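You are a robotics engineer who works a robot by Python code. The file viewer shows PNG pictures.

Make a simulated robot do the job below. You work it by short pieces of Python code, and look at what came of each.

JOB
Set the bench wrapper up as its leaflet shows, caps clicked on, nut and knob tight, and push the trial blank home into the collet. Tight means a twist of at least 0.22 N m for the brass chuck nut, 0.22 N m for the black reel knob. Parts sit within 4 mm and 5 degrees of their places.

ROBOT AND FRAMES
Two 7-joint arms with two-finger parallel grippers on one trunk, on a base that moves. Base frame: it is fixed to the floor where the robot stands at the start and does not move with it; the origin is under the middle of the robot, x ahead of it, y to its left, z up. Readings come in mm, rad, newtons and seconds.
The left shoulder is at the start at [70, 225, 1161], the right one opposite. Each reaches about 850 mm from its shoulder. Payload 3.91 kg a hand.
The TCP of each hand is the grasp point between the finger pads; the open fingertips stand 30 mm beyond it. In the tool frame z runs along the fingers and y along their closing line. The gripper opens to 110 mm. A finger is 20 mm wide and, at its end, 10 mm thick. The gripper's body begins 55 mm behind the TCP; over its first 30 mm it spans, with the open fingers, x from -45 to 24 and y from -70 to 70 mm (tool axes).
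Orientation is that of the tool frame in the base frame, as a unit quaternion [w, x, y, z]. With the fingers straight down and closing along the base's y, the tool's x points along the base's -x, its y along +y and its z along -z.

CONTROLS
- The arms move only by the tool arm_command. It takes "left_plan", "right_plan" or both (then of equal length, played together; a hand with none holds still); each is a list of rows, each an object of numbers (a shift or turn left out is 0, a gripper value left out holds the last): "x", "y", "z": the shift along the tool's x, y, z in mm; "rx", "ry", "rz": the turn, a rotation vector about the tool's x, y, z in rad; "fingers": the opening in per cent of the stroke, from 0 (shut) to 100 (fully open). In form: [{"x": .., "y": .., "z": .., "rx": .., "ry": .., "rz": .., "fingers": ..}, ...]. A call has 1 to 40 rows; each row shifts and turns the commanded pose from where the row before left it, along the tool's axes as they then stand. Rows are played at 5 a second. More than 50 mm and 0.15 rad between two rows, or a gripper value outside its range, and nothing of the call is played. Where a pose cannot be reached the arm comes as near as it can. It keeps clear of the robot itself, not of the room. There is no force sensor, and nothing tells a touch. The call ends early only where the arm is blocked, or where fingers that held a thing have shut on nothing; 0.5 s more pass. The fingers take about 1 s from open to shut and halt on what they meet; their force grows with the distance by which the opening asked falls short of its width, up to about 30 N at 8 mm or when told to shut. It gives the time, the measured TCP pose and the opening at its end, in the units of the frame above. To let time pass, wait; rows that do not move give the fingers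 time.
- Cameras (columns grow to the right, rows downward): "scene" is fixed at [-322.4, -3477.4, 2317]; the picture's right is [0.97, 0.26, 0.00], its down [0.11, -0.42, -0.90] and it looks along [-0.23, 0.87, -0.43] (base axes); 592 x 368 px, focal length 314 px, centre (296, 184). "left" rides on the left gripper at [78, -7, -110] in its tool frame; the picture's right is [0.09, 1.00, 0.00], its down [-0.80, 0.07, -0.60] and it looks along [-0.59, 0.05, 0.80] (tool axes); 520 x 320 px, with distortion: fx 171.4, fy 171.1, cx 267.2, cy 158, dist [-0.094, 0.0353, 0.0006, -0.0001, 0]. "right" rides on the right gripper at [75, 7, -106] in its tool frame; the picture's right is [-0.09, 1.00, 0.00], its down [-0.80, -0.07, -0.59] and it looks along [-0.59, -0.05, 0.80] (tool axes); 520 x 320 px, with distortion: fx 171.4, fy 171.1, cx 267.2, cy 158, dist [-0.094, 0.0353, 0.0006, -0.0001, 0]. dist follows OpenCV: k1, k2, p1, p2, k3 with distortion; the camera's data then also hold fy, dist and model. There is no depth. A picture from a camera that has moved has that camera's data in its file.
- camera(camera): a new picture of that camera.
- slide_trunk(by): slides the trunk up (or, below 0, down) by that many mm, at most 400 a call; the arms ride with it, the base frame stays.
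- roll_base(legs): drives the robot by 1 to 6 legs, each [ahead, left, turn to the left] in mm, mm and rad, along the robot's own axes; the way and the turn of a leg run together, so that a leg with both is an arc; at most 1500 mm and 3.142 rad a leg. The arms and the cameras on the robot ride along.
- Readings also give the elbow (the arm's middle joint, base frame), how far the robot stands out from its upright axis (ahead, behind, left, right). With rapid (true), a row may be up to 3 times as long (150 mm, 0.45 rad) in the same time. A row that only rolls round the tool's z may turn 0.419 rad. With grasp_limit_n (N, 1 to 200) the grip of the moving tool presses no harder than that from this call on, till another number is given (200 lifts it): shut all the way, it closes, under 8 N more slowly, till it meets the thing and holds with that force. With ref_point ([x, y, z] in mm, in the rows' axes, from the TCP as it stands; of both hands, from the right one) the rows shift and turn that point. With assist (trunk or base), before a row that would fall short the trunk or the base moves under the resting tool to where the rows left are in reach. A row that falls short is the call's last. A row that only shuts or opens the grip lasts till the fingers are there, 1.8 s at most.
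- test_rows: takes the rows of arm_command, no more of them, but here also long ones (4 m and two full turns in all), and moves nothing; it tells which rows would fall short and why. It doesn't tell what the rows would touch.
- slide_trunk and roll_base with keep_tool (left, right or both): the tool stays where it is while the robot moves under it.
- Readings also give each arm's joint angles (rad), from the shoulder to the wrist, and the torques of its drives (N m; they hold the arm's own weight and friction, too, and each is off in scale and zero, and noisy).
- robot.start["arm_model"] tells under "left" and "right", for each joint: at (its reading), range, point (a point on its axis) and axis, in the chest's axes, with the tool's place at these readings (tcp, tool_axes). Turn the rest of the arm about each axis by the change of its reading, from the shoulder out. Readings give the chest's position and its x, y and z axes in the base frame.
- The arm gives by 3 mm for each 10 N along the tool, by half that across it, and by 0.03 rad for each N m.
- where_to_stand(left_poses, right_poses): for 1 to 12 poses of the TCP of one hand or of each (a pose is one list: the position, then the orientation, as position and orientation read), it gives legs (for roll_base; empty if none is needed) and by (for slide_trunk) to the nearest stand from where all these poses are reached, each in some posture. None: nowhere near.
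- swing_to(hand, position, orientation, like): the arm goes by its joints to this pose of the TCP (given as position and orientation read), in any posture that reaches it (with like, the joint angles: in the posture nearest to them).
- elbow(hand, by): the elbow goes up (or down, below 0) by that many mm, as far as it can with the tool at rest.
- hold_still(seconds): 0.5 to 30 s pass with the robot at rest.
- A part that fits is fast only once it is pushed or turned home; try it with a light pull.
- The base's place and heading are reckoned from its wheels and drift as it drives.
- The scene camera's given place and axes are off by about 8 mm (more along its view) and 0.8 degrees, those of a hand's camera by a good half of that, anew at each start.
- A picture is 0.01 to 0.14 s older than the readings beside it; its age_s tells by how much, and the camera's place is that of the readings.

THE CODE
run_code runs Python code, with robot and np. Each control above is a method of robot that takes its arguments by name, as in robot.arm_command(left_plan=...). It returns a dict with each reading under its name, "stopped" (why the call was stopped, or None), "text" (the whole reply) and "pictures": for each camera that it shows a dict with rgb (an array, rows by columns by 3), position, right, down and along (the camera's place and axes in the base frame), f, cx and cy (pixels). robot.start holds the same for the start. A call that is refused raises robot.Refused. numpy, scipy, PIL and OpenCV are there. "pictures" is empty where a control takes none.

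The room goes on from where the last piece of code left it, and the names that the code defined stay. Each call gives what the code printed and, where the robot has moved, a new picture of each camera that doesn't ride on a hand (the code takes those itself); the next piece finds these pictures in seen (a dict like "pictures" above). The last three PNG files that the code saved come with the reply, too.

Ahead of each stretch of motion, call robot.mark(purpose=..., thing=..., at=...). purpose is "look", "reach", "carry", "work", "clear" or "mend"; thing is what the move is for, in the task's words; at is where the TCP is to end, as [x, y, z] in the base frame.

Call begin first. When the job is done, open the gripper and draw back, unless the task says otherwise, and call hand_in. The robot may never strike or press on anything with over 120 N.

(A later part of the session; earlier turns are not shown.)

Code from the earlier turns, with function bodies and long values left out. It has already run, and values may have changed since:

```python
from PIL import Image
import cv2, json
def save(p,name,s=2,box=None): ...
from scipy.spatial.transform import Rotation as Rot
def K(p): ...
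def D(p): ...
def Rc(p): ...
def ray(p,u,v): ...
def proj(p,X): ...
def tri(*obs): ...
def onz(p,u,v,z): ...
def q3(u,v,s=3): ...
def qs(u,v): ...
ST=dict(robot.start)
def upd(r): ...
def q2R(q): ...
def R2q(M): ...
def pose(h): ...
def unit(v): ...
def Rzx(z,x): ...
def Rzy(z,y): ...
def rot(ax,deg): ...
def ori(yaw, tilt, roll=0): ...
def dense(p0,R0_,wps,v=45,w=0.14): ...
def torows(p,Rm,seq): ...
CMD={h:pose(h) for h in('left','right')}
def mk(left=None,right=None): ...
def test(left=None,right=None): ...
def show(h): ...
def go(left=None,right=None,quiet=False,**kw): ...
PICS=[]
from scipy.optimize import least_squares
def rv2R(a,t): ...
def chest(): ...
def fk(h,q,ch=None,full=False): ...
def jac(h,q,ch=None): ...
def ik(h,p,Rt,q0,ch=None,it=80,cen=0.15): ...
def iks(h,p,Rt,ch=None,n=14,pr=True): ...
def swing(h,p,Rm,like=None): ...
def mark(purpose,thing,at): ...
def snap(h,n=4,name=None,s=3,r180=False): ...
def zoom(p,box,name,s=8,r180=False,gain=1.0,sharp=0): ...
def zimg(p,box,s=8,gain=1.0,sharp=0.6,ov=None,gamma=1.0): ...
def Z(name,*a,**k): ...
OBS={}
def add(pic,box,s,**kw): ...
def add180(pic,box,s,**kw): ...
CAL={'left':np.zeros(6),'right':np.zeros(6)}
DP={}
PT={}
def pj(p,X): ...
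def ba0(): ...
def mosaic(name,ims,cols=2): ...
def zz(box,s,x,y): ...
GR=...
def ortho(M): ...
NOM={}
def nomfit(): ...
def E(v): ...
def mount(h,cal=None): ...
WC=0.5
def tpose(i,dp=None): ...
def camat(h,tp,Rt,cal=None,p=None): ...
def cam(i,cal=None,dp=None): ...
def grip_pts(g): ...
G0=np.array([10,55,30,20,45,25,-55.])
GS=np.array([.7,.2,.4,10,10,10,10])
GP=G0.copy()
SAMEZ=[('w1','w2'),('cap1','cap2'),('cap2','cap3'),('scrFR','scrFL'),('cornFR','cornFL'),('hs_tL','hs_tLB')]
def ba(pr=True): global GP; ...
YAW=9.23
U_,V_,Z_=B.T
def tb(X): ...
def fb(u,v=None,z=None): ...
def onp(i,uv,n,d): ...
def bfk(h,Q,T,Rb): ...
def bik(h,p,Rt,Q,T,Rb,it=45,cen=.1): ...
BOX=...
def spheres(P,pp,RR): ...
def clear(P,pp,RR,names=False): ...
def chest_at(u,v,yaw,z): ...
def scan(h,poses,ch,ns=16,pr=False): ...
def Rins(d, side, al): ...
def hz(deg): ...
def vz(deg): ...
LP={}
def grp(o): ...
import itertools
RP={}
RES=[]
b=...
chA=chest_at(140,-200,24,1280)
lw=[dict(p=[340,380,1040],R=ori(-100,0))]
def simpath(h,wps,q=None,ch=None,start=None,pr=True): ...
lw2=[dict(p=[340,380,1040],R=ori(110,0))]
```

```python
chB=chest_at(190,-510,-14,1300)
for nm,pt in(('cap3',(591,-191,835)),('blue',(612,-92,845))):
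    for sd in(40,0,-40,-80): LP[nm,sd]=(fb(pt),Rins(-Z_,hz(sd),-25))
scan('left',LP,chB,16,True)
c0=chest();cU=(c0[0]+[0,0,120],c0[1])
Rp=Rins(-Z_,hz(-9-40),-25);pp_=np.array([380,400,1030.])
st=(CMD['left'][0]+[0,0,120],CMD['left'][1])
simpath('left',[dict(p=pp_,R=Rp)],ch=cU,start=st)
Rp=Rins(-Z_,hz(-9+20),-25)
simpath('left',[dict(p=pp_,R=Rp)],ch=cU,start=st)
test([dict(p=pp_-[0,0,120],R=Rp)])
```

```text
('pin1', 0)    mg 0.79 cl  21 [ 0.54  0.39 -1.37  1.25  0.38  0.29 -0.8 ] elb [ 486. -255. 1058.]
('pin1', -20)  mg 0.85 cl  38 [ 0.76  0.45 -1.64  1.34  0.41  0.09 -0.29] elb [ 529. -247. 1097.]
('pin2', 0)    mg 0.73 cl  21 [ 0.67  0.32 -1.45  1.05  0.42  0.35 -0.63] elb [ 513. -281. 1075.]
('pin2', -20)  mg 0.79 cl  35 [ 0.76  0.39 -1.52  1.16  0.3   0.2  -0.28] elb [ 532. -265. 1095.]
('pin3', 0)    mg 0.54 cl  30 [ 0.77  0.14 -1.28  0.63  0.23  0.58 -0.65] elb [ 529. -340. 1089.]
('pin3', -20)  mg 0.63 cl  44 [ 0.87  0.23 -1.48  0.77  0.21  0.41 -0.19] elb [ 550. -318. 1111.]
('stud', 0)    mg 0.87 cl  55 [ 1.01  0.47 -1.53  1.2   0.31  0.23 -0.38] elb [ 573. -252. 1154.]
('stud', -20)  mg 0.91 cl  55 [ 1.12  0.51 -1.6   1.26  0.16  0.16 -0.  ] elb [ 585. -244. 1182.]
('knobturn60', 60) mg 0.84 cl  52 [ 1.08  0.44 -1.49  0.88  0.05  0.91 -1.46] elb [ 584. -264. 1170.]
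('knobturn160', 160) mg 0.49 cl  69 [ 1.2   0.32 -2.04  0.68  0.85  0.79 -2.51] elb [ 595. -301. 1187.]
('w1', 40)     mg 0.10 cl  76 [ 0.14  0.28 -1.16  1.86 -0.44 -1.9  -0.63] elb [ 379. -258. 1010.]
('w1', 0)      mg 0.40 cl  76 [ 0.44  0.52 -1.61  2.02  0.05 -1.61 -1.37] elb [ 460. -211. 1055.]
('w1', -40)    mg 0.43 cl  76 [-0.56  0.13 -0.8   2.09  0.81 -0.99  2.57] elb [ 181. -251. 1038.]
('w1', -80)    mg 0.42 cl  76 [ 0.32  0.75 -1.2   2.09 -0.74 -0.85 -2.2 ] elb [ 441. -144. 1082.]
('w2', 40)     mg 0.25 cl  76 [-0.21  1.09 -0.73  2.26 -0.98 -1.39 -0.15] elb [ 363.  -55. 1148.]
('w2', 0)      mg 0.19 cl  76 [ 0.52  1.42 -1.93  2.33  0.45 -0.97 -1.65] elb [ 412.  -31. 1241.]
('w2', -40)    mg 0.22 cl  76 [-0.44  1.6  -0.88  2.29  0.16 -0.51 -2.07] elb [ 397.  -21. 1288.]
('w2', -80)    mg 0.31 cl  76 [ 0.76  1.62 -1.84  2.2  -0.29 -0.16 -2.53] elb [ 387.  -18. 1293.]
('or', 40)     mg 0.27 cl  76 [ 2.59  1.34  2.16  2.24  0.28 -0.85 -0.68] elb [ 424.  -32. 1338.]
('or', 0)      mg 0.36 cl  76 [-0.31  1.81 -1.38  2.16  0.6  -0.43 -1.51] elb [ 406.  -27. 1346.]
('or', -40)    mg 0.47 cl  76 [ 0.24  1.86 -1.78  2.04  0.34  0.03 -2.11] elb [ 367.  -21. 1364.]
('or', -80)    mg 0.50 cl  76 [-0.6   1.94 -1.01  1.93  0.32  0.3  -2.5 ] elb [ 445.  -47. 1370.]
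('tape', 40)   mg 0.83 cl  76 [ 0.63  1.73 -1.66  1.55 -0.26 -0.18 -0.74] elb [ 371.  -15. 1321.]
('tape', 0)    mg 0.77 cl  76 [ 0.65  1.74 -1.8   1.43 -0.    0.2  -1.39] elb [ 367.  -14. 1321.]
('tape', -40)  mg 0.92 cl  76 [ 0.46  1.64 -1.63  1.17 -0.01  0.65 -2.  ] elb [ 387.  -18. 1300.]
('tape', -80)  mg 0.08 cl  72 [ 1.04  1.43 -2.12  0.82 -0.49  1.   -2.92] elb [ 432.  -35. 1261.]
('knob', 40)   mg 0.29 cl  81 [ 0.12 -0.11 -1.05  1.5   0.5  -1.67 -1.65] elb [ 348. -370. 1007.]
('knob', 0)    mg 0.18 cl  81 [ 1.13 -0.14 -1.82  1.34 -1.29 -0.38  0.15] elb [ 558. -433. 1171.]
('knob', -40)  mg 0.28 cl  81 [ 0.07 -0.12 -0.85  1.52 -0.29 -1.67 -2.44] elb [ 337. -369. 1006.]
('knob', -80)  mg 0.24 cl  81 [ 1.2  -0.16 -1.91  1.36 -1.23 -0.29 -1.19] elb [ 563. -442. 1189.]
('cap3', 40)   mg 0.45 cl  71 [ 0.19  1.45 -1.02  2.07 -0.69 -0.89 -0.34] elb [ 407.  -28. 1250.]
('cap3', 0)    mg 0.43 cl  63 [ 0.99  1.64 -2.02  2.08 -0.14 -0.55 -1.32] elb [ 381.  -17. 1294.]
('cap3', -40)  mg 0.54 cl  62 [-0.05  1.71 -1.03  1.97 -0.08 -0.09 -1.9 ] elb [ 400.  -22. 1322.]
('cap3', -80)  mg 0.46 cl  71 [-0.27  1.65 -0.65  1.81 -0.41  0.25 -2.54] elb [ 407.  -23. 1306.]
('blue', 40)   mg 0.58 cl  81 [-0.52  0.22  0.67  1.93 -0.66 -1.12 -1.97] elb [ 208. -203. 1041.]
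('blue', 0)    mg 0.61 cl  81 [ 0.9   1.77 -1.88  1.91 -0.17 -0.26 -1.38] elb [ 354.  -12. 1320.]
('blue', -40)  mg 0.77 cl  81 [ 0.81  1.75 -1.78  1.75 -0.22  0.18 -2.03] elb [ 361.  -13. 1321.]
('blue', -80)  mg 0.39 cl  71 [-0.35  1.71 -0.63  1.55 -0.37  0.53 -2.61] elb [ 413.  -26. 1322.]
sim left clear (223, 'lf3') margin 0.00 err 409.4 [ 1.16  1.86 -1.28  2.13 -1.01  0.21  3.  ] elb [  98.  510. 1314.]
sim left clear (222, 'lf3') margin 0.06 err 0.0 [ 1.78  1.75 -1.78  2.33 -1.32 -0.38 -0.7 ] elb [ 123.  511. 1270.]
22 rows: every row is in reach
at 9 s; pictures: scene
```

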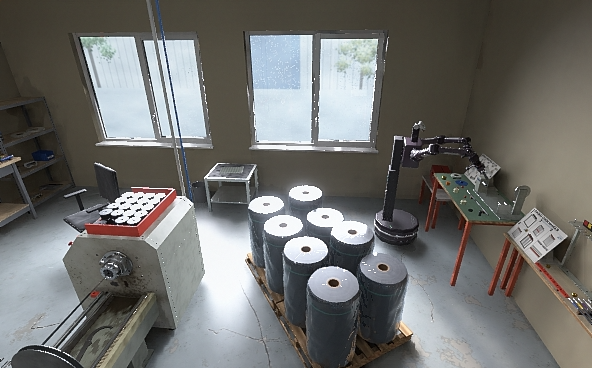

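```python
def sync():
    for h in CMD: CMD[h]=pose(h)
Rp=Rins(-Z_,hz(-9+20),-35);pp_=np.array([450,380,1030.])
mark('clear','leaflet',pp_)
upd(robot.slide_trunk(by=120));sync()
lw=[dict(p=pp_,R=Rp)]
simpath('left',lw);t=test(lw)
if 'every row' in t['text']:
    go(lw)
def base_leg(u,v,yaw):
    x,y,hd=ST['robot x, y, heading'];t=fb(u,v,0);d=rot([0,0,1],-np.degrees(hd))@(t-[x,y,0]);return d[0],d[1],np.radians(YAW+yaw)-hd
print(base_leg(140,-200,24),ST['robot x, y, heading'])
```

```text
sim left clear (218, 'lf3') margin 0.05 err 0.0 [ 1.82  1.56 -1.92  2.24 -1.13 -0.57 -0.66] elb [ 180.  503. 1280.]
22 rows: every row is in reach
left at [ 448.4  379.9 1028.6] err [-1.6 -0.1 -1.4] rot err [-0.001 -0.007 -0.004] open 109.8 
   q [ 2.046  1.576 -2.143  2.244 -1.122 -0.571 -0.675] tau [ 8.02 -5.22  7.16  1.86  0.59 -0.39  0.  ] elbow [86.4, 524.5, 1276.6]
(np.float64(172.4669440819054), np.float64(-176.15475916078782), np.float64(0.5799729104377158)) [-2.2, 1.2, -0.0]
at 16 s; pictures: scene
```

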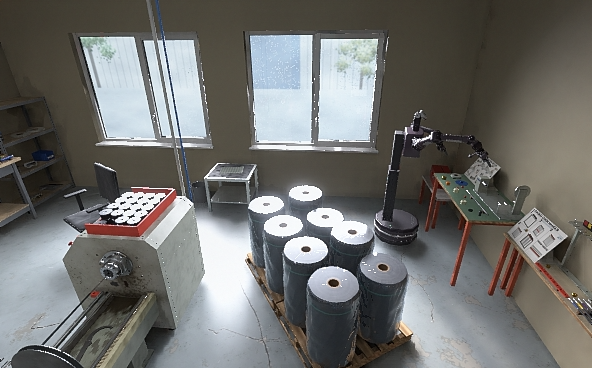

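```python
def roll_to(u,v,yaw,**kw):
    dx,dy,th=base_leg(u,v,yaw)
    Vm=np.array([[np.sin(th),np.cos(th)-1],[1-np.cos(th),np.sin(th)]])/th if abs(th)>1e-4 else np.eye(2)
    a,b=np.linalg.solve(Vm,[dx,dy]);r=upd(robot.roll_base(legs=[[float(a),float(b),float(th)]],**kw));sync()
    x,y,hd=ST['robot x, y, heading'];print('base',tb([x,y,0]),np.degrees(hd)-YAW);return r
Rcol=Rins(-Z_,hz(-10),-30)
rw=[dict(p=fb(540,-620,1130),R=Rins(-Z_,hz(90),0)),dict(p=fb(520,-680,1020),R=Rcol)]
simpath('right',rw);test(right=rw)
rw2=[dict(p=fb(520,-680,1020),R=Rcol)];simpath('right',rw2);test(right=rw2)
```

```text
sim right clear (267, 'disc') margin 0.00 err 1156.1 [-0.33  2.57  2.03  0.03 -1.4   0.3   0.16] elb [  86. -389. 1531.]
25 rows: right hand would fall short: row 9, 10, 11, 12, 16, 17, 18, 19, 20, 21, 22, 23, 24, 25 (row 9: joint 2 at its end (1 is at the shoulder); short by 6.0 mm and 0.087 rad; another posture of the arm reaches the last pose; with assist the robot looks for a place from which the rows are in reach)
sim right clear (244, 'disc') margin 0.12 err 0.0 [-1.03  2.41 -0.18  1.04  0.2   0.53 -0.62] elb [ 199. -462. 1378.]
22 rows: every row is in reach
at 16 s; pictures: scene
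```

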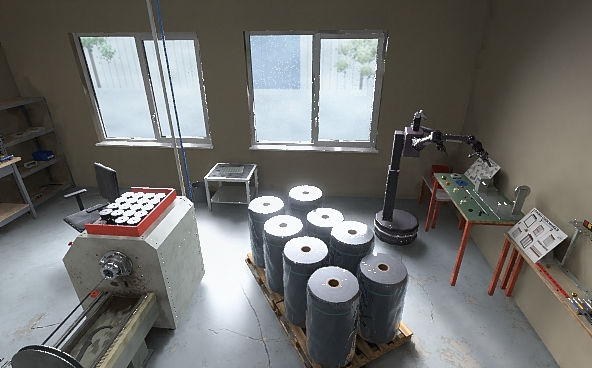

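```python
rw2[0]['f']=60
mark('reach','collet',fb(533,-772,870))
go(right=rw2)
snap('right',name='a.png')
roll_to(140,-200,24,keep_tool='right');show('right')
snap('right',name='b.png');
```

```text
right at [ 623.  -586.8 1021.9] err [0.662 0.989 1.9  ] rot err [-0.006 -0.005 -0.003] open 60.3 
   q [-0.976  2.386 -0.143  1.103  0.101  0.503 -0.702] tau [13.19  5.95  3.22 -4.79  0.75 -0.47 -0.02] elbow [260.3, -435.0, 1385.5]
pic 5 right
base [ 145.629 -203.595    0.   ] 24.631805692231648
right at [ 628.8 -578.8 1022.8] err [0. 0. 0.] rot err [0. 0. 0.] open 60.3 
   q [ 0.035  2.543 -1.702  2.248  0.503  0.014 -1.005] tau [-0.51  9.61  1.73 -2.25  1.07 -0.45  0.07] elbow [453.0, -481.9, 1518.6]
pic 6 right
at 27 s; pictures: scene, a.png, b.png
```

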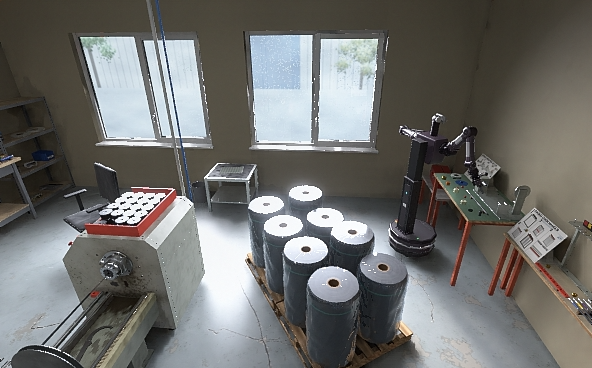

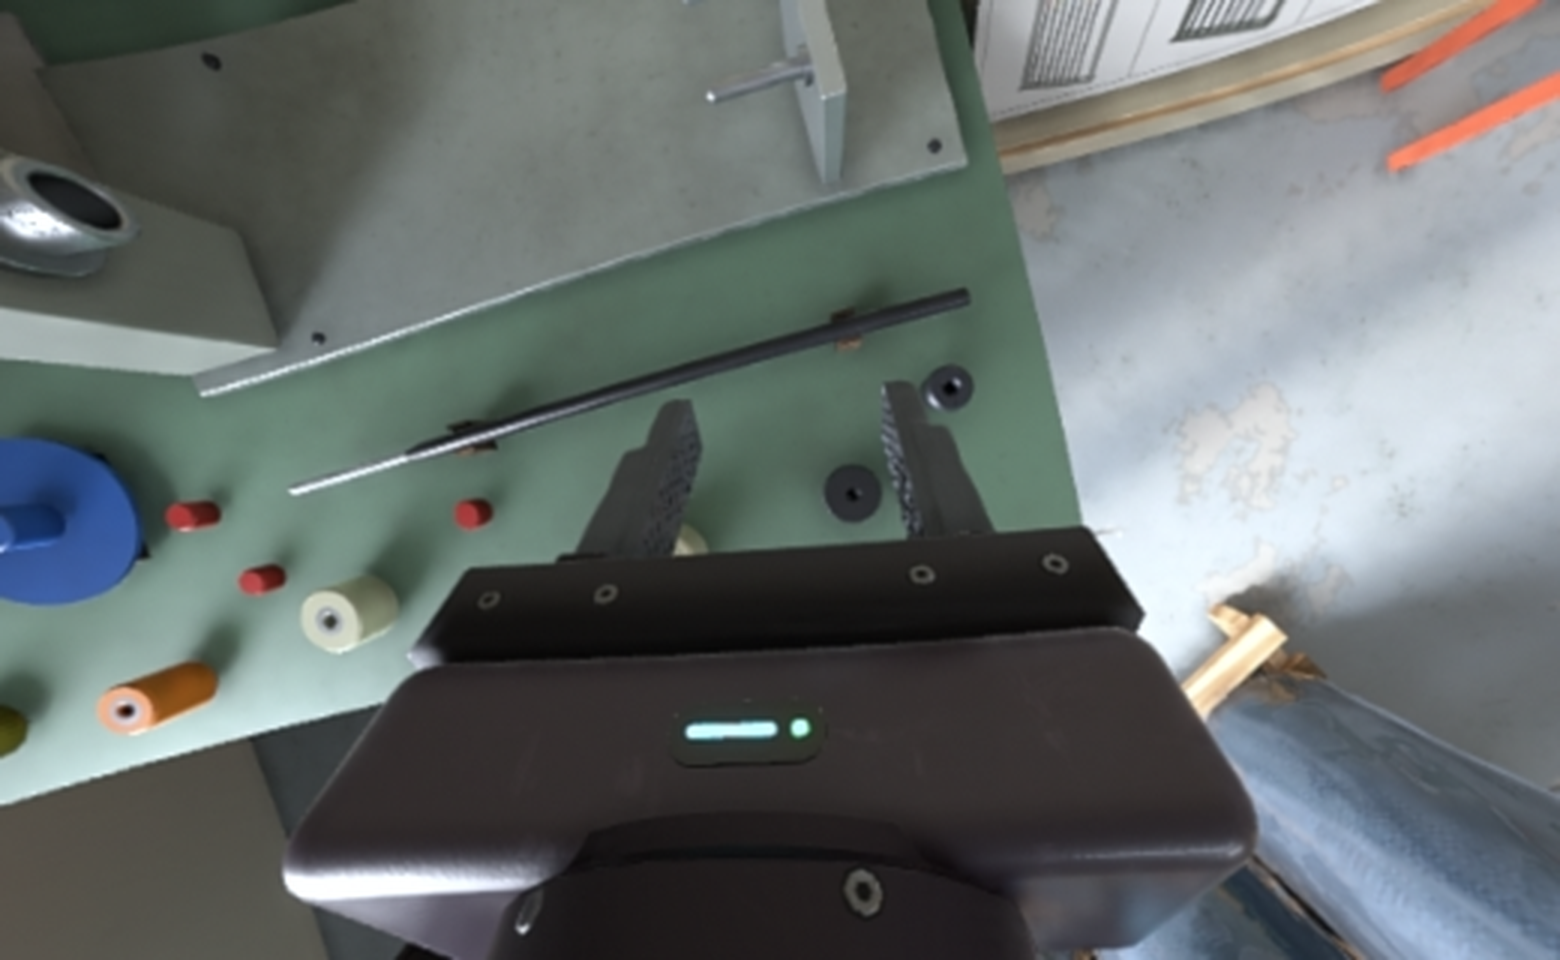

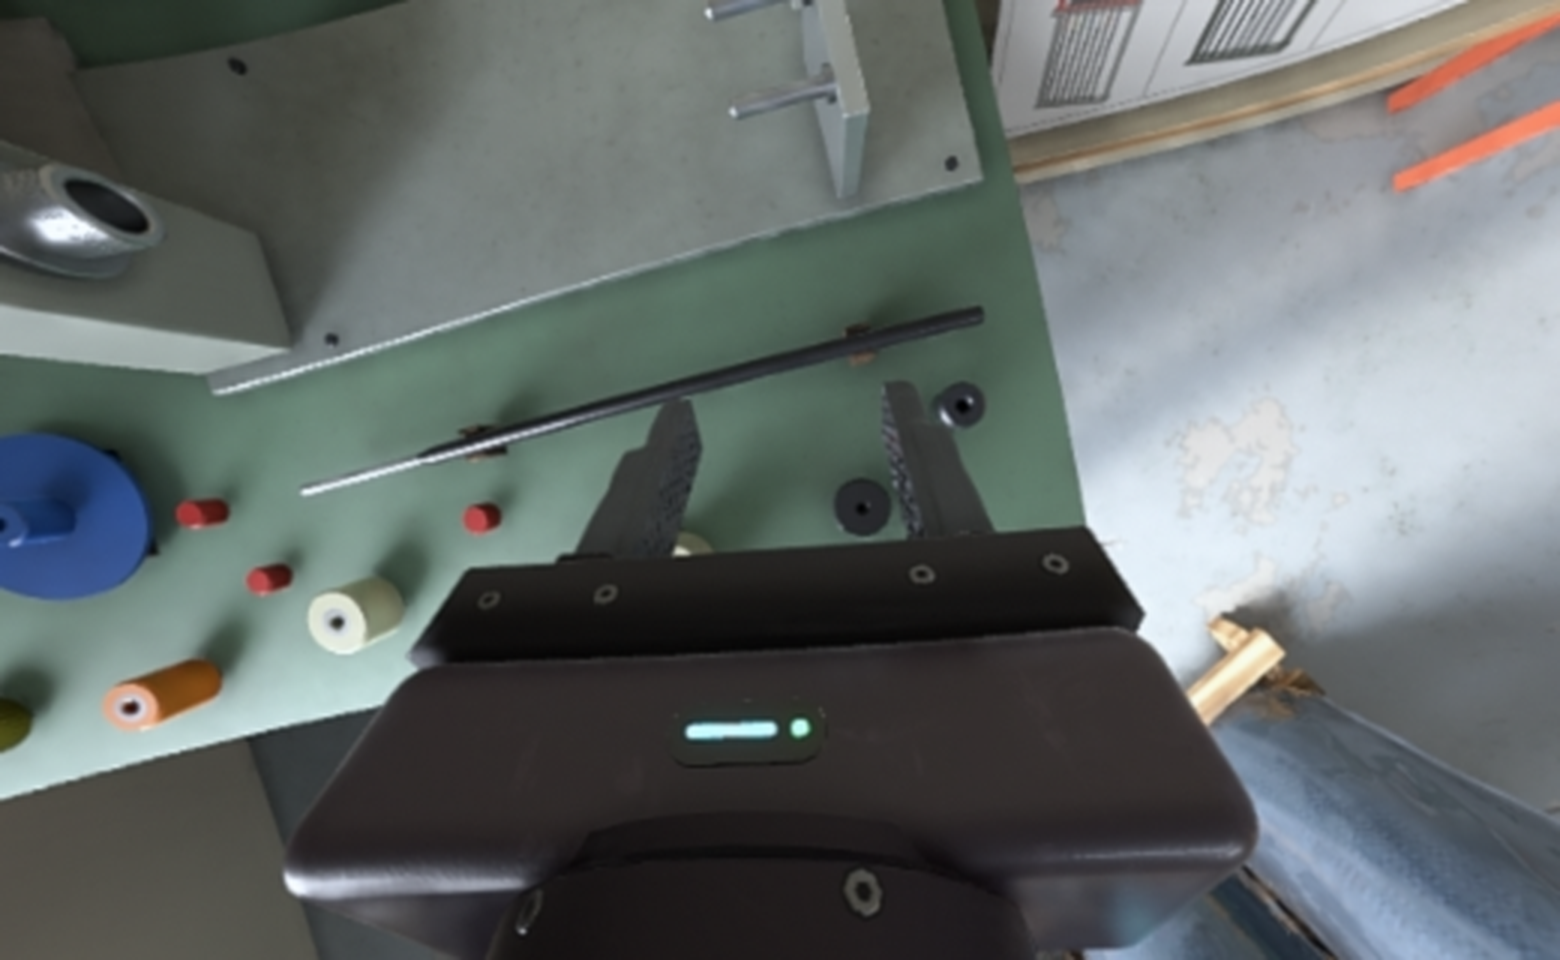

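```python
def blob(i,uv,r=4,sign=-1):
    g=PICS[i]['rgb'].astype(np.float32).mean(2);u,v=uv
    for _ in range(4):
        s=4;n=int(2*r*s+1);xs=np.linspace(-r,r,n,dtype=np.float32);X,Y=np.meshgrid(xs,xs)
        a=sign*cv2.remap(g,X+np.float32(u),Y+np.float32(v),cv2.INTER_CUBIC);m=X**2+Y**2<=r*r;rim=m&(X**2+Y**2>(r-.8)**2)
        bg=np.median(a[rim]);w=np.maximum(0,a-(bg+.45*(a[m].max()-bg)))*m;u+=float((w*X).sum()/w.sum());v+=float((w*Y).sum()/w.sum())
    return (u,v)
def addb(pic,r=4,**kw):
    for k,xy in kw.items(): OBS.setdefault(k,{})[pic]=blob(pic,q3(*xy) if xy is not None else pj(cam(pic),PT[k])[0],r)
addb(5,scrFR=(935,146),scrFL=(319,338),scrBL=(211,61));addb(5,2.8,w2=(329,621),orange=(126,710),knob=(853,493),collet=(951,386))
addb(6,scrFR=(951,163),scrFL=(332,339),scrBL=(237,66));addb(6,2.8,w2=(337,622),orange=(130,708),knob=(861,507),collet=(963,405))
for k in('scrFR','scrFL','scrBL'):
    for i in(0,4):
        if i in OBS[k]: OBS[k][i]=blob(i,OBS[k][i],3.5)
for k in('w1','w2','orange'):
    for i in(0,1): print(k,i,np.array(OBS[k][i]),np.array(blob(i,OBS[k][i],2.6)))
add(5,(0,0),3,cornFR=(967,163),cornFL=(201,394),pin1=(709,97),hs_bR=(277,346),rodtip=(291,491),rodend=(969,296),tailTF=(833,93))
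add(6,(0,0),3,cornFR=(982,180),cornFL=(215,391),pin1=(732,112),hs_bR=(289,346),rodtip=(302,491),rodend=(983,315),pin2=(709,13),tailTF=(856,112))
for p in PICS:p['stand']=0
PICS[6]['stand']=1;STAND=1;DR={0:np.zeros(3),1:np.zeros(3)}
CEN=fb(650,-450,0)
def drift(d): Rd=E([0,0,d[2]]);return Rd,CEN-Rd@CEN+np.array([d[0],d[1],0])
def tpose(i,dp=None,dr=None):
    p=PICS[i];t,R_=NOM[p['hand']];dp=DP.get(i,np.zeros(6)) if dp is None else dp
    if '_R' not in p: p['_R']=ortho(Rc(p))
    Rt=p['_R']@R_.T;tp=(1-WC)*p['tp']+WC*(p['position']-Rt@t);Rd,td=drift(DR[p['stand']] if dr is None else dr)
    return Rd@tp+td+dp[:3],E(dp[3:])@Rd@Rt
def cam(i,cal=None,dp=None,dr=None): return camat(PICS[i]['hand'],*tpose(i,dp,dr),cal,PICS[i])
_snap=snap
def snap(*a,**k):
    p=_snap(*a,**k);p['stand']=STAND;p['cmd']=CMD.get(p['hand']);return len(PICS)-1
SIG={'scrFR':.15,'scrFL':.15,'scrBL':.15,'scrBR':.2}
def ba(pr=True):
    global GP
    names=[k for k in OBS if len(OBS[k])>1];pics=sorted({i for k in names for i in OBS[k]});ns=len(DR)-1
    X0=np.array([tri(*[(cam(i),*uv) for i,uv in OBS[k].items()])[0] for k in names]);n0=19+3*ns;n1=n0+6*len(pics)
    def res(x,det=False):
        cal={'left':x[:6],'right':x[6:12]};dps=x[n0:n1].reshape(-1,6);P=dict(zip(names,x[n1:].reshape(-1,3)));dr=np.r_[0,0,0,x[19:n0]].reshape(-1,3)
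        r=[x[:12]/np.array([4,4,10,8,8,8]*2),(x[12:19]-G0)/GS,(dps/np.array([.5,.5,.5,1.5,1.5,1.5])).ravel(),x[19:n0]/30]
        for h in cal:
            e=pj(camat(h,np.zeros(3),np.eye(3),cal[h]),grip_pts(x[12:19]))-GR[h];r.append(e.ravel()/.3)
        for j,i in enumerate(pics):
            c=cam(i,cal[PICS[i]['hand']],dps[j],dr[PICS[i]['stand']]);ks=[k for k in names if i in OBS[k]]
            e=pj(c,np.array([P[k] for k in ks]))-np.array([OBS[k][i] for k in ks]);r.append((e/np.array([[SIG.get(k,.35)] for k in ks])).ravel())
            if det: print(i,'rms %.2f'%np.sqrt((e**2).mean()),dps[j].round(1),{k:v.round(1).tolist() for k,v in zip(ks,e) if abs(v).max()>.6})
        r.append([(P[a][2]-P[b][2])/.3 for a,b in SAMEZ if a in P and b in P])
        return np.concatenate(r)
    s=least_squares(res,np.r_[CAL['left'],CAL['right'],GP,np.ravel([DR[k+1] for k in range(ns)]),np.zeros(6*len(pics)),X0.ravel()],loss='soft_l1',f_scale=2,max_nfev=25);x=s.x;res(x,True)
    CAL['left']=x[:6];CAL['right']=x[6:12];GP=x[12:19]
    for k in range(ns):DR[k+1]=x[19+3*k:22+3*k]
    print(CAL,GP,DR);print(np.sqrt(np.diag(np.linalg.inv(s.jac.T@s.jac)))[:12])
    for j,i in enumerate(pics):DP[i]=x[n0+6*j:n0+6+6*j]
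    for k,X in zip(names,x[n1:].reshape(-1,3)):
        PT[k]=X
        if pr and not k.startswith('l'):print(k,tb(X).round(1),end='; ')
SAMEZ+=[('scrFL','scrBL'),('pin1','pin2')]
ba()
```

```text
w1 0 [126.667 101.667] [126.775 100.65 ]
w1 1 [266.583 122.917] [266.611 122.89 ]
w2 0 [215.667 100.333] [214.912  99.329]
w2 1 [357.917 108.917] [358.043 108.827]
orange 0 [278.562  85.062] [278.615  85.172]
orange 1 [425.083  83.75 ] [425.224  83.756]
0 rms 0.17 [ 0.1  0.2  0.1  1.5 -1.  -1.6] {}
1 rms 0.23 [ 0.6 -0.1  0.2 -0.9 -1.8 -0.8] {'hs_tL': [0.6, -0.7], 'lab_bL': [-1.0, -0.0]}
3 rms 0.06 [-0.6  0.  -0.3  0.2  1.2 -0.2] {}
4 rms 0.22 [ 0.2  0.1 -0.6  0.3  0.9 -0.2] {'cornFR': [0.1, -0.6], 'hs_tLB': [-0.1, -0.6]}
5 rms 0.16 [-0.2 -0.2  0.1 -0.1  0.6  0.8] {}
6 rms 0.17 [ 0.  -0.   0.5  0.3 -1.7  0. ] {}
{'left': array([-5.267,  1.752,  9.115,  1.579, -5.555, -6.75 ]), 'right': array([  4.719,   0.277, -14.255,   7.284,  -3.674,   7.486])} [  9.421  55.23   29.755  22.758  45.72   25.058 -62.976] {0: array([0., 0., 0.]), 1: array([ 0.548, -0.798,  6.306])}
[0.227 0.385 0.624 1.855 1.444 1.129 0.211 0.362 0.67  1.29  1.066 1.061]
scrFR [ 691.  -811.1  809.9]; cornFR [ 676.7 -830.5  805.7]; pin1 [ 706.4 -677.7  899. ]; pin2 [ 758.8 -678.5  899. ]; tailTF [ 689.6 -738.7  899.9]; tailfoot [ 687.8 -738.5  810.1]; scrFL [ 691.4 -342.8  809.9]; cornFL [ 677.9 -231.7  805.7]; scrBL [ 885.4 -342.6  809.9]; hs_bR [ 692.9 -308.8  811.1]; hs_bL [ 692.2 -233.3  810.9]; hs_tL [ 694.  -233.8  965.8]; hs_tRB [ 778.6 -309.2  966.9]; hs_tLB [ 777.8 -235.1  965.8]; cap1 [ 532.1 -419.1  807.6]; cap2 [ 526.1 -225.2  807.6]; cap3 [ 589.4 -190.6  807.6]; knob [ 476.9 -697.4  816.2]; rodtip [ 584.  -302.9  830. ]; rodend [ 583.5 -801.4  831.4]; w1 [ 462.4 -560.4  833.9]; w2 [ 483.7 -301.4  833.9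]; tabR [ 403.5 -856.9  795.6]; collet [ 530.3 -771.6  844.9]; orange [ 456.5 -126.8  833.8]; brass [463.6  21.7 828.4]; blue [610.6 -91.4 831.3];
at 27 s; pictures: none, as the robot has not moved
```

```python
for k in('w1','w2','orange'):
    for i in(0,1): OBS[k][i]=blob(i,OBS[k][i],2.6)
def frame(a,toward):
    a=unit(a);e1=np.array(toward,float)-a*(a@toward)
    if np.linalg.norm(e1)<1e-6:e1=np.cross(a,[.3,.5,.7])
    e1=unit(e1);return e1,np.cross(a,e1)
def circ(c,a,r,o,a0=0,a1=360,n=None):
    # angle 0 faces the camera o
    e1,e2=frame(a,o-c);n=n or max(6,int(abs(a1-a0)/8));t=np.radians(np.linspace(a0,a1,n))[:,None];return c+r*(np.cos(t)*e1+np.sin(t)*e2)
def sil(c0,c1,r,o,n=12,r1=None):
    a=unit(c1-c0);e1,e2=frame(a,o-c0);d=(o-c0)@e1;k=min(r/max(d,1e-6),.999);t=np.linspace(0,1,n)[:,None];rr=r+(0 if r1 is None else (r1-r)*t)
    return [c0+(c1-c0)*t+rr*(k*e1+s*np.sqrt(1-k*k)*e2) for s in(1,-1)]
def gmask(i,grow=1.5):
    p=PICS[i];c=camat(p['hand'],np.zeros(3),np.eye(3));m=np.zeros((1280,2080),np.uint8);w=p['open']/2
    def bx(x,y,z):
        P=pj(c,np.array(list(itertools.product(x,y,z)),float));cv2.fillConvexPoly(m,cv2.convexHull(((P+.5)*4-.5).round().astype(np.int32)),1)
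    for s in(1,-1): bx((-10,10),(s*w,s*(w+10)),(30,-55));bx((-10,10),(s*w,s*(w+17)),(4,-55))
    bx((-45,24),(-56,56),(-55,-98));m[200*4:,90*4:470*4]=1
    k=int(grow*4);return cv2.dilate(m,np.ones((2*k+1,2*k+1),np.uint8))
def efit(model,x0,pics,sig=None,ws=(3,2,1.3,1.0),thr=4,pr=True,tool=False,masks=None):
    keys=list(x0);xi=np.array([x0[k] for k in keys],float);x=xi.copy();sg=np.array([(sig or {}).get(k,20) for k in keys],float)
    cams={i:(camat(PICS[i]['hand'],np.zeros(3),np.eye(3)) if tool else cam(i)) for i in pics};ims={i:PICS[i]['rgb'].astype(np.float32) for i in pics};gm={i:gmask(i) for i in pics}
    def cur(x,i): return model(dict(zip(keys,x)),cams[i]['position'],i)
    for w in ws:
        T={}
        for i in pics:
            cs=[pj(cams[i],c) for c in cur(x,i)];P=np.concatenate(cs);t=np.concatenate([np.gradient(c,axis=0) for c in cs]);N=np.c_[-t[:,1],t[:,0]];N/=np.linalg.norm(N,axis=1)[:,None]+1e-9
            s=np.arange(-w-.5,w+.51,.1);G=(P[:,None]+N[:,None]*s[None,:,None]).astype(np.float32)
            a=np.stack([ndi.map_coordinates(ims[i][...,c],[G[...,1],G[...,0]],order=3,mode='nearest') for c in range(3)],-1)
            g=np.linalg.norm(a[:,10:]-a[:,:-10],axis=2);j=g.argmax(1);gv=g.max(1);off=s[5:-5][j]
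            ok=(j>0)&(j<g.shape[1]-1)&(gv>thr)&(P[:,0]>2)&(P[:,0]<517)&(P[:,1]>2)&(P[:,1]<317)
            q=np.clip(((P+.5)*4).astype(int),0,[2079,1279]);ok&=gm[i][q[:,1],q[:,0]]==0
            if masks and i in masks: ok&=~masks[i](P)
            T[i]=(P+N*off[:,None],N,ok,np.clip(gv/25,.3,1))
        def res(x): return np.concatenate([(((pj(cams[i],np.concatenate(cur(x,i)))-T[i][0])*T[i][1]).sum(1)*T[i][3])[T[i][2]]/.25 for i in pics]+[(x-xi)/sg])
        S=least_squares(res,x,loss='cauchy',f_scale=1.5);x=S.x
    sd=np.sqrt(np.diag(np.linalg.pinv(S.jac.T@S.jac)));out=dict(zip(keys,x))
    if pr:
        print(' '.join('%s=%.2f(%.2f)'%(k,v,s) for k,v,s in zip(keys,x,sd)),'|',' '.join('%d:n%d,%.2f'%(i,T[i][2].sum(),np.median(np.abs(((pj(cams[i],np.concatenate(cur(x,i)))-T[i][0])*T[i][1]).sum(1)[T[i][2]])) if T[i][2].any() else 0) for i in pics))
    return out
import scipy.ndimage as ndi
def over(model,x,i,size=480,gain=1.3,tool=False,gamma=.8,pad=6):
    c=camat(PICS[i]['hand'],np.zeros(3),np.eye(3)) if tool else cam(i);cs=[pj(c,k) for k in model(x,c['position'],i)];P=np.concatenate(cs);ce=(P.min(0)+P.max(0))/2;h=int((P.max(0)-P.min(0)).max()/2+pad);s=max(2,size//(2*h));h=size//s//2
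    b=(int(ce[0])-h,int(ce[1])-h,int(ce[0])+h,int(ce[1])+h);return zimg(i,b,s,gain,ov=[(k,'magenta') for k in cs],gamma=gamma)
def m_cyl(x,o,i):
    t=fb(x['u'],x['v'],x['zt']);b=fb(x['u'],x['v'],x['zb'])
    return [circ(t,Z_,x['r'],o,95,265),circ(b,Z_,x['r'],o,-70,70)]+sil(b,t,x['r'],o,8)
OB={};ims=[]
for k,r,zt,pics in(('w1',23,833,[0,1]),('w2',23,833,[0,1,5,6]),('orange',19,833,[0,1,5,6]),('brass',24,828,[0,1]),('knob',19,814,[0,1,5,6]),('cap1',11,817,[0,1,5,6]),('cap2',11,817,[0,1,5,6]),('cap3',11,817,[0,1,5,6])):
    u,v,_=tb(PT[k]);print(k,end=' ');OB[k]=efit(m_cyl,dict(u=u,v=v,zt=zt,zb=797,r=r),pics)
    ims+=[over(m_cyl,OB[k],pics[0],360),over(m_cyl,OB[k],pics[-1],360)]
mosaic('a.png',ims,4)
def m_col(x,o,i):
    f=lambda z:fb(x['u'],x['v'],z)
    if i>=5: return [circ(f(x['zt']-2),Z_,x['R'],o)]
    return [circ(f(x['zt']),Z_,x['R'],o,95,265),circ(f(797),Z_,x['r'],o,-70,70)]+sil(f(797),f(x['zh']-8),x['r'],o)+sil(f(x['zh']),f(x['zt']),x['R'],o,5)
OB['collet']=efit(m_col,dict(u=530.3,v=-771.6,zt=850,zh=838,R=13,r=10),[0,1,5,6],sig=dict(zh=.1))
def m_spin(x,o,i):
    c=fb(x['u'],x['v'],x['z']);return [circ(c,V_,x['ri'],o),circ(c,V_,x['R'],o,100,260)]+sil(c+2*V_,c+22*V_,x['R'],o)
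OB['spin']=efit(m_spin,dict(u=733,v=-357,z=917,ri=12,R=17),[4,5,6],ws=(5,3,2,1.3))
mosaic('b.png',[over(m_col,OB['collet'],i,gain=2) for i in(0,1,6)]+[over(m_spin,OB['spin'],i) for i in(4,5,6)],3)
```

```text
w1 u=462.39(0.14) v=-560.28(0.19) zt=834.18(0.39) zb=799.88(0.50) r=24.40(0.13) | 0:n54,0.09 1:n54,0.11
w2 u=483.78(0.11) v=-301.12(0.14) zt=832.88(0.48) zb=799.83(0.32) r=24.60(0.12) | 0:n54,0.19 1:n53,0.20 5:n18,0.15 6:n16,0.11
orange u=457.47(0.09) v=-126.33(0.15) zt=833.06(0.12) zb=799.16(0.23) r=19.16(0.09) | 0:n48,0.10 1:n50,0.20 5:n54,0.18 6:n51,0.15
brass u=463.50(0.14) v=21.98(0.31) zt=828.34(0.39) zb=799.15(0.46) r=22.44(0.15) | 0:n50,0.21 1:n52,0.12
knob u=477.66(0.08) v=-698.42(0.08) zt=815.83(0.26) zb=805.34(0.31) r=19.66(0.06) | 0:n54,0.10 1:n54,0.15 5:n54,0.10 6:n45,0.10
cap1 u=533.15(0.08) v=-419.53(0.12) zt=812.85(0.26) zb=799.41(0.27) r=10.42(0.09) | 0:n54,0.10 1:n35,0.21 5:n54,0.10 6:n54,0.10
cap2 u=526.94(0.09) v=-226.14(0.16) zt=815.00(0.22) zb=798.87(0.19) r=9.70(0.10) | 0:n53,0.21 1:n54,0.19 5:n54,0.11 6:n54,0.11
cap3 u=590.37(0.10) v=-191.49(0.18) zt=816.24(0.20) zb=798.38(0.19) r=9.31(0.11) | 0:n54,0.30 1:n54,0.11 5:n54,0.15 6:n54,0.11
u=531.51(0.11) v=-773.56(0.16) zt=846.14(0.31) zh=838.00(0.10) R=13.41(0.10) r=10.38(0.16) | 0:n72,0.21 1:n35,0.11 5:n43,0.27 6:n33,0.38
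u=735.40(0.20) v=-354.93(0.29) z=913.73(0.23) ri=11.18(0.04) R=16.64(0.08) | 4:n73,0.28 5:n74,0.19 6:n82,0.22
at 27 s; pictures: a.png, b.png
```

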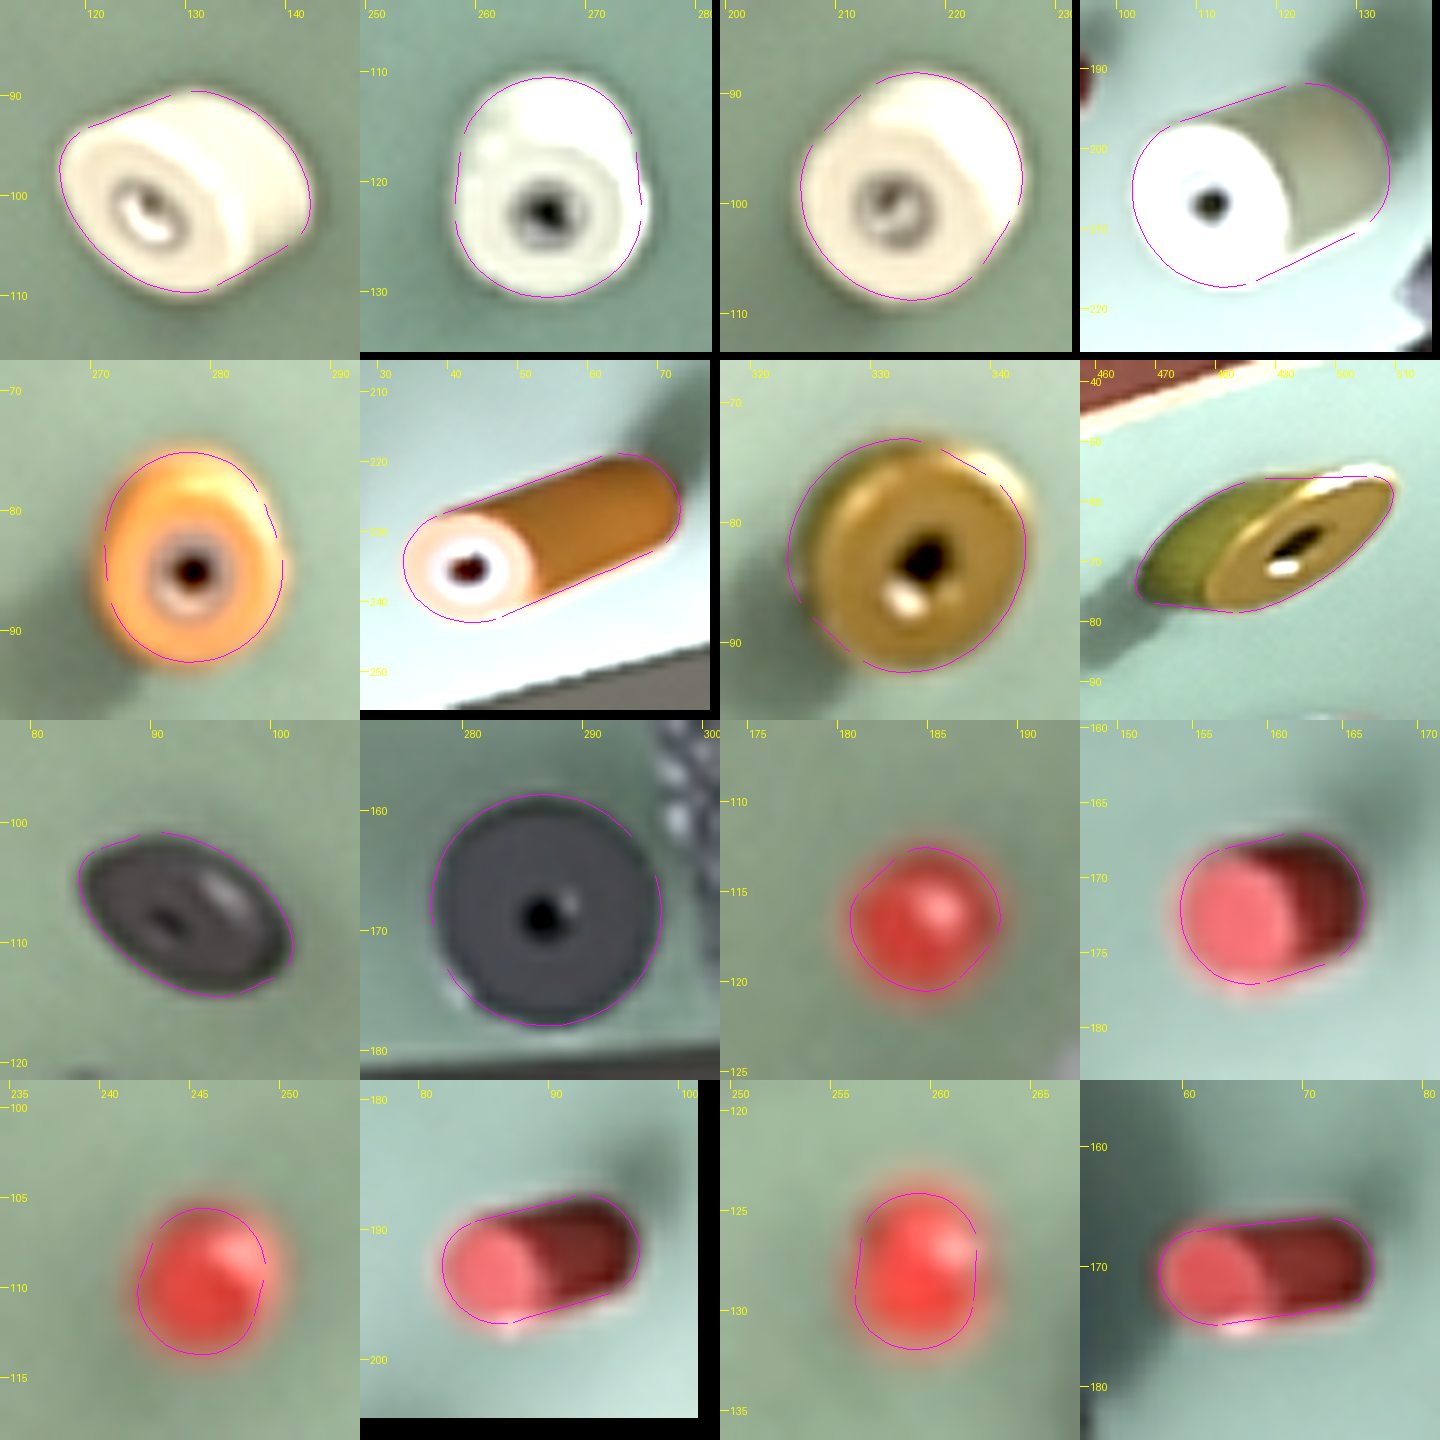

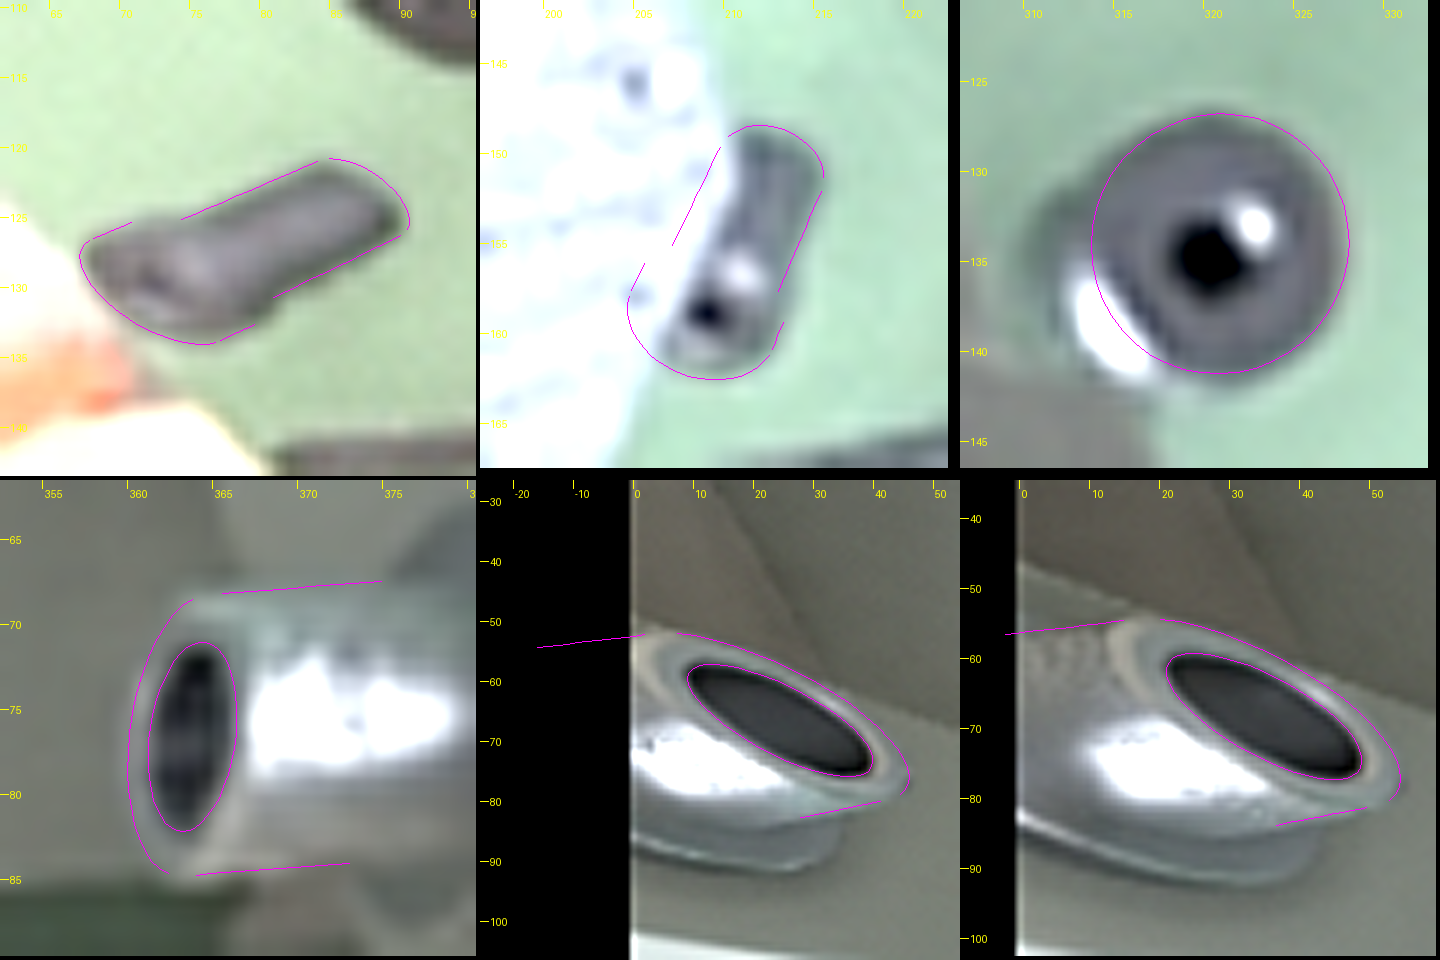

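```python
def rawpose(h): return np.array(ST[h+'_position'],float),q2R(ST[h+'_orientation'])
def pose(h):
    p,Rm=rawpose(h);Rd,td=drift(DR[STAND]);return Rd@p+td,Rd@Rm
def chest():
    Rd,td=drift(DR[STAND]);return Rd@np.array(ST['chest position'],float)+td,Rd@ortho(np.array(ST['chest axes'],float).T)
def swing(h,p,Rm,like=None):
    Rd,td=drift(DR[STAND]);kw=dict(hand=h,position=[float(x) for x in Rd.T@(p-td)],orientation=R2q(Rd.T@Rm))
    if like is not None: kw['like']=[float(x) for x in like]
    r=upd(robot.swing_to(**kw));CMD[h]=(np.array(p,float),Rm) if not r['stopped'] else pose(h);show(h);return r
def snap(h,n=4,name=None,s=3,r180=False):
    ims=[]
    for i in range(n):
        r=robot.camera(camera=h);p=r['pictures'][h];ims.append(p['rgb'].astype(float))
    p=dict(p);p['rgb']=np.mean(ims,0).round().astype(np.uint8);p['hand']=h
    p['tp'],p['tR']=rawpose(h);p['open']=ST[h+'_opening'];p['q']=np.array(ST[h+'_joint angles']);p['stand']=STAND;p['cmd']=CMD[h];p['ch']=chest()
    PICS.append(p);print('pic',len(PICS)-1,h);nm=name or h[0]+'.png'
    if s:
        save(p,nm,s)
        if r180: Image.open(nm).rotate(180).save(nm)
    return len(PICS)-1
def show(h):
    p,Rm=pose(h);print(h,'at',tb(p).round(1),'err',tb(p-CMD[h][0]).round(1),'rot err',(1000*tb(Rot.from_matrix(Rm@CMD[h][1].T).as_rotvec())).round(),'open',ST[h+'_opening'],'\n   q',np.array(ST[h+'_joint angles']),'tau',np.array(ST[h+'_joint torques']),'elbow',tb(ST[h+'_elbow']).round())
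def tf(X,Rm,g): return np.array(X,float)-Rm@np.array(g,float)
def run(h,wps,mincl=5,**kw):
    simpath(h,wps);seqs,pl,n=mk(**{h:wps})
    t=robot.test_rows(**{k:v[:40] for k,v in pl.items()})
    if 'every row' not in t['text']: print(t['text']);raise RuntimeError('not in reach')
    r=go(**{h:wps},**kw)
    if r['stopped']: raise RuntimeError('stopped')
    return r
sync()
gc=np.array([-5,0,30.])
pg=tf(fb(531,-773,838),Rcol,gc)
mark('reach','collet',pg)
run('right',[dict(p=pg+[0,0,40],R=Rcol,f=48)])
i=snap('right')
x=efit(m_col,OB['collet'],[i],sig=dict(zh=.01,zt=.01,r=.01))
over(m_col,x,i,gain=1.6).save('a.png')
```

```text
sim right clear (137, 'table') margin 0.17 err 0.0 [ 0.11  2.03 -1.87  1.74  0.62  0.01 -0.97] elb [ 400. -637. 1399.]
right at [ 518.  -770.9  906.5] err [-2.5  0.3  0. ] rot err [6. 5. 2.] open 48.5 
   q [ 0.145  2.047 -1.904  1.754  0.609  0.021 -0.993] tau [-2.   13.89  0.94 -1.86  1.03 -0.45 -0.05] elbow [ 394. -637. 1401.]
pic 7 right
u=530.48(0.09) v=-773.14(0.11) zt=846.14(0.01) zh=838.00(0.01) R=14.45(0.07) r=10.38(0.01) | 7:n37,0.11
at 28 s; pictures: scene, r.png, a.png
```

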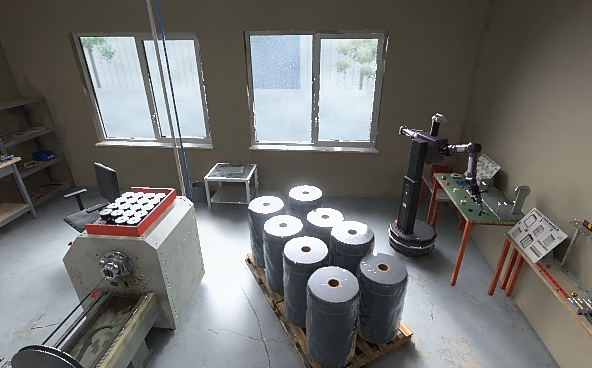

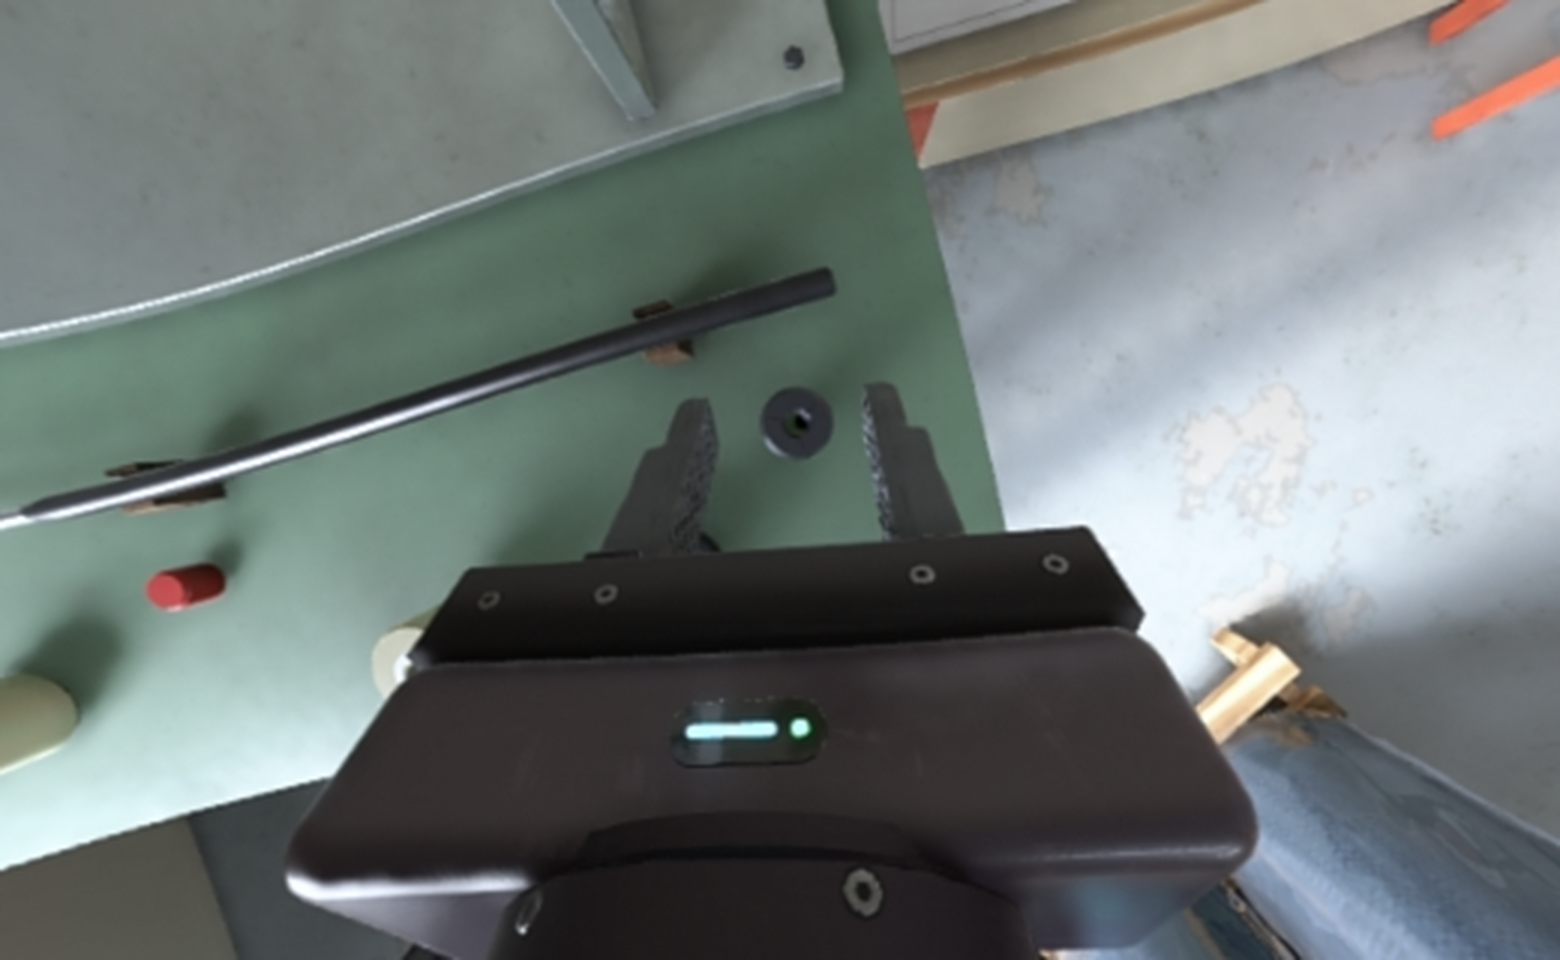

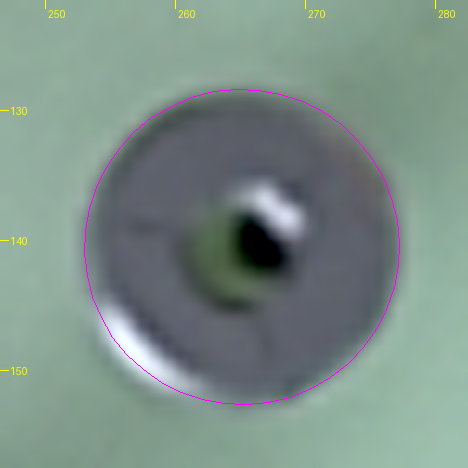

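```python
def rs(i): CMD[PICS[i]['hand']]=tpose(i)
rs(i)
pg=tf(fb(x['u'],x['v'],836.5),Rcol,gc)
run('right',[dict(p=pg,R=Rcol,v=20),dict(f=0)])
ig=snap('right',s=0);tp,tR=tpose(ig)
xg=efit(m_col,x,[ig],sig=dict(zh=.01,zt=.01,r=.01))
print('axis in tool',tR.T@-Z_,'pt',tR.T@(fb(xg['u'],xg['v'],836.5)-tp))
Z('a.png',ig,(225,100,305,180),10,1.8)
```

```text
sim right clear (96, 'table') margin 0.57 err 0.0 [ 0.12  1.9  -1.9   1.65  0.63 -0.04 -0.97] elb [ 408. -648. 1361.]
right at [ 522.3 -771.4  867.5] err [ 2.3 -0.2  2.5] rot err [-1. -0. -7.] open 28.5 
   q [ 0.164  1.92  -1.923  1.667  0.616 -0.038 -0.983] tau [-1.42 14.29  0.89 -2.32  1.24 -0.46  0.03] elbow [ 405. -648. 1365.]
pic 8 right
u=530.74(0.07) v=-771.64(0.10) zt=846.14(0.01) zh=838.00(0.01) R=14.63(0.06) r=10.38(0.01) | 8:n27,0.11
axis in tool [-0.501 -0.002  0.865] pt [-7.767 -0.536 30.711]
at 30 s; pictures: scene, a.png
```

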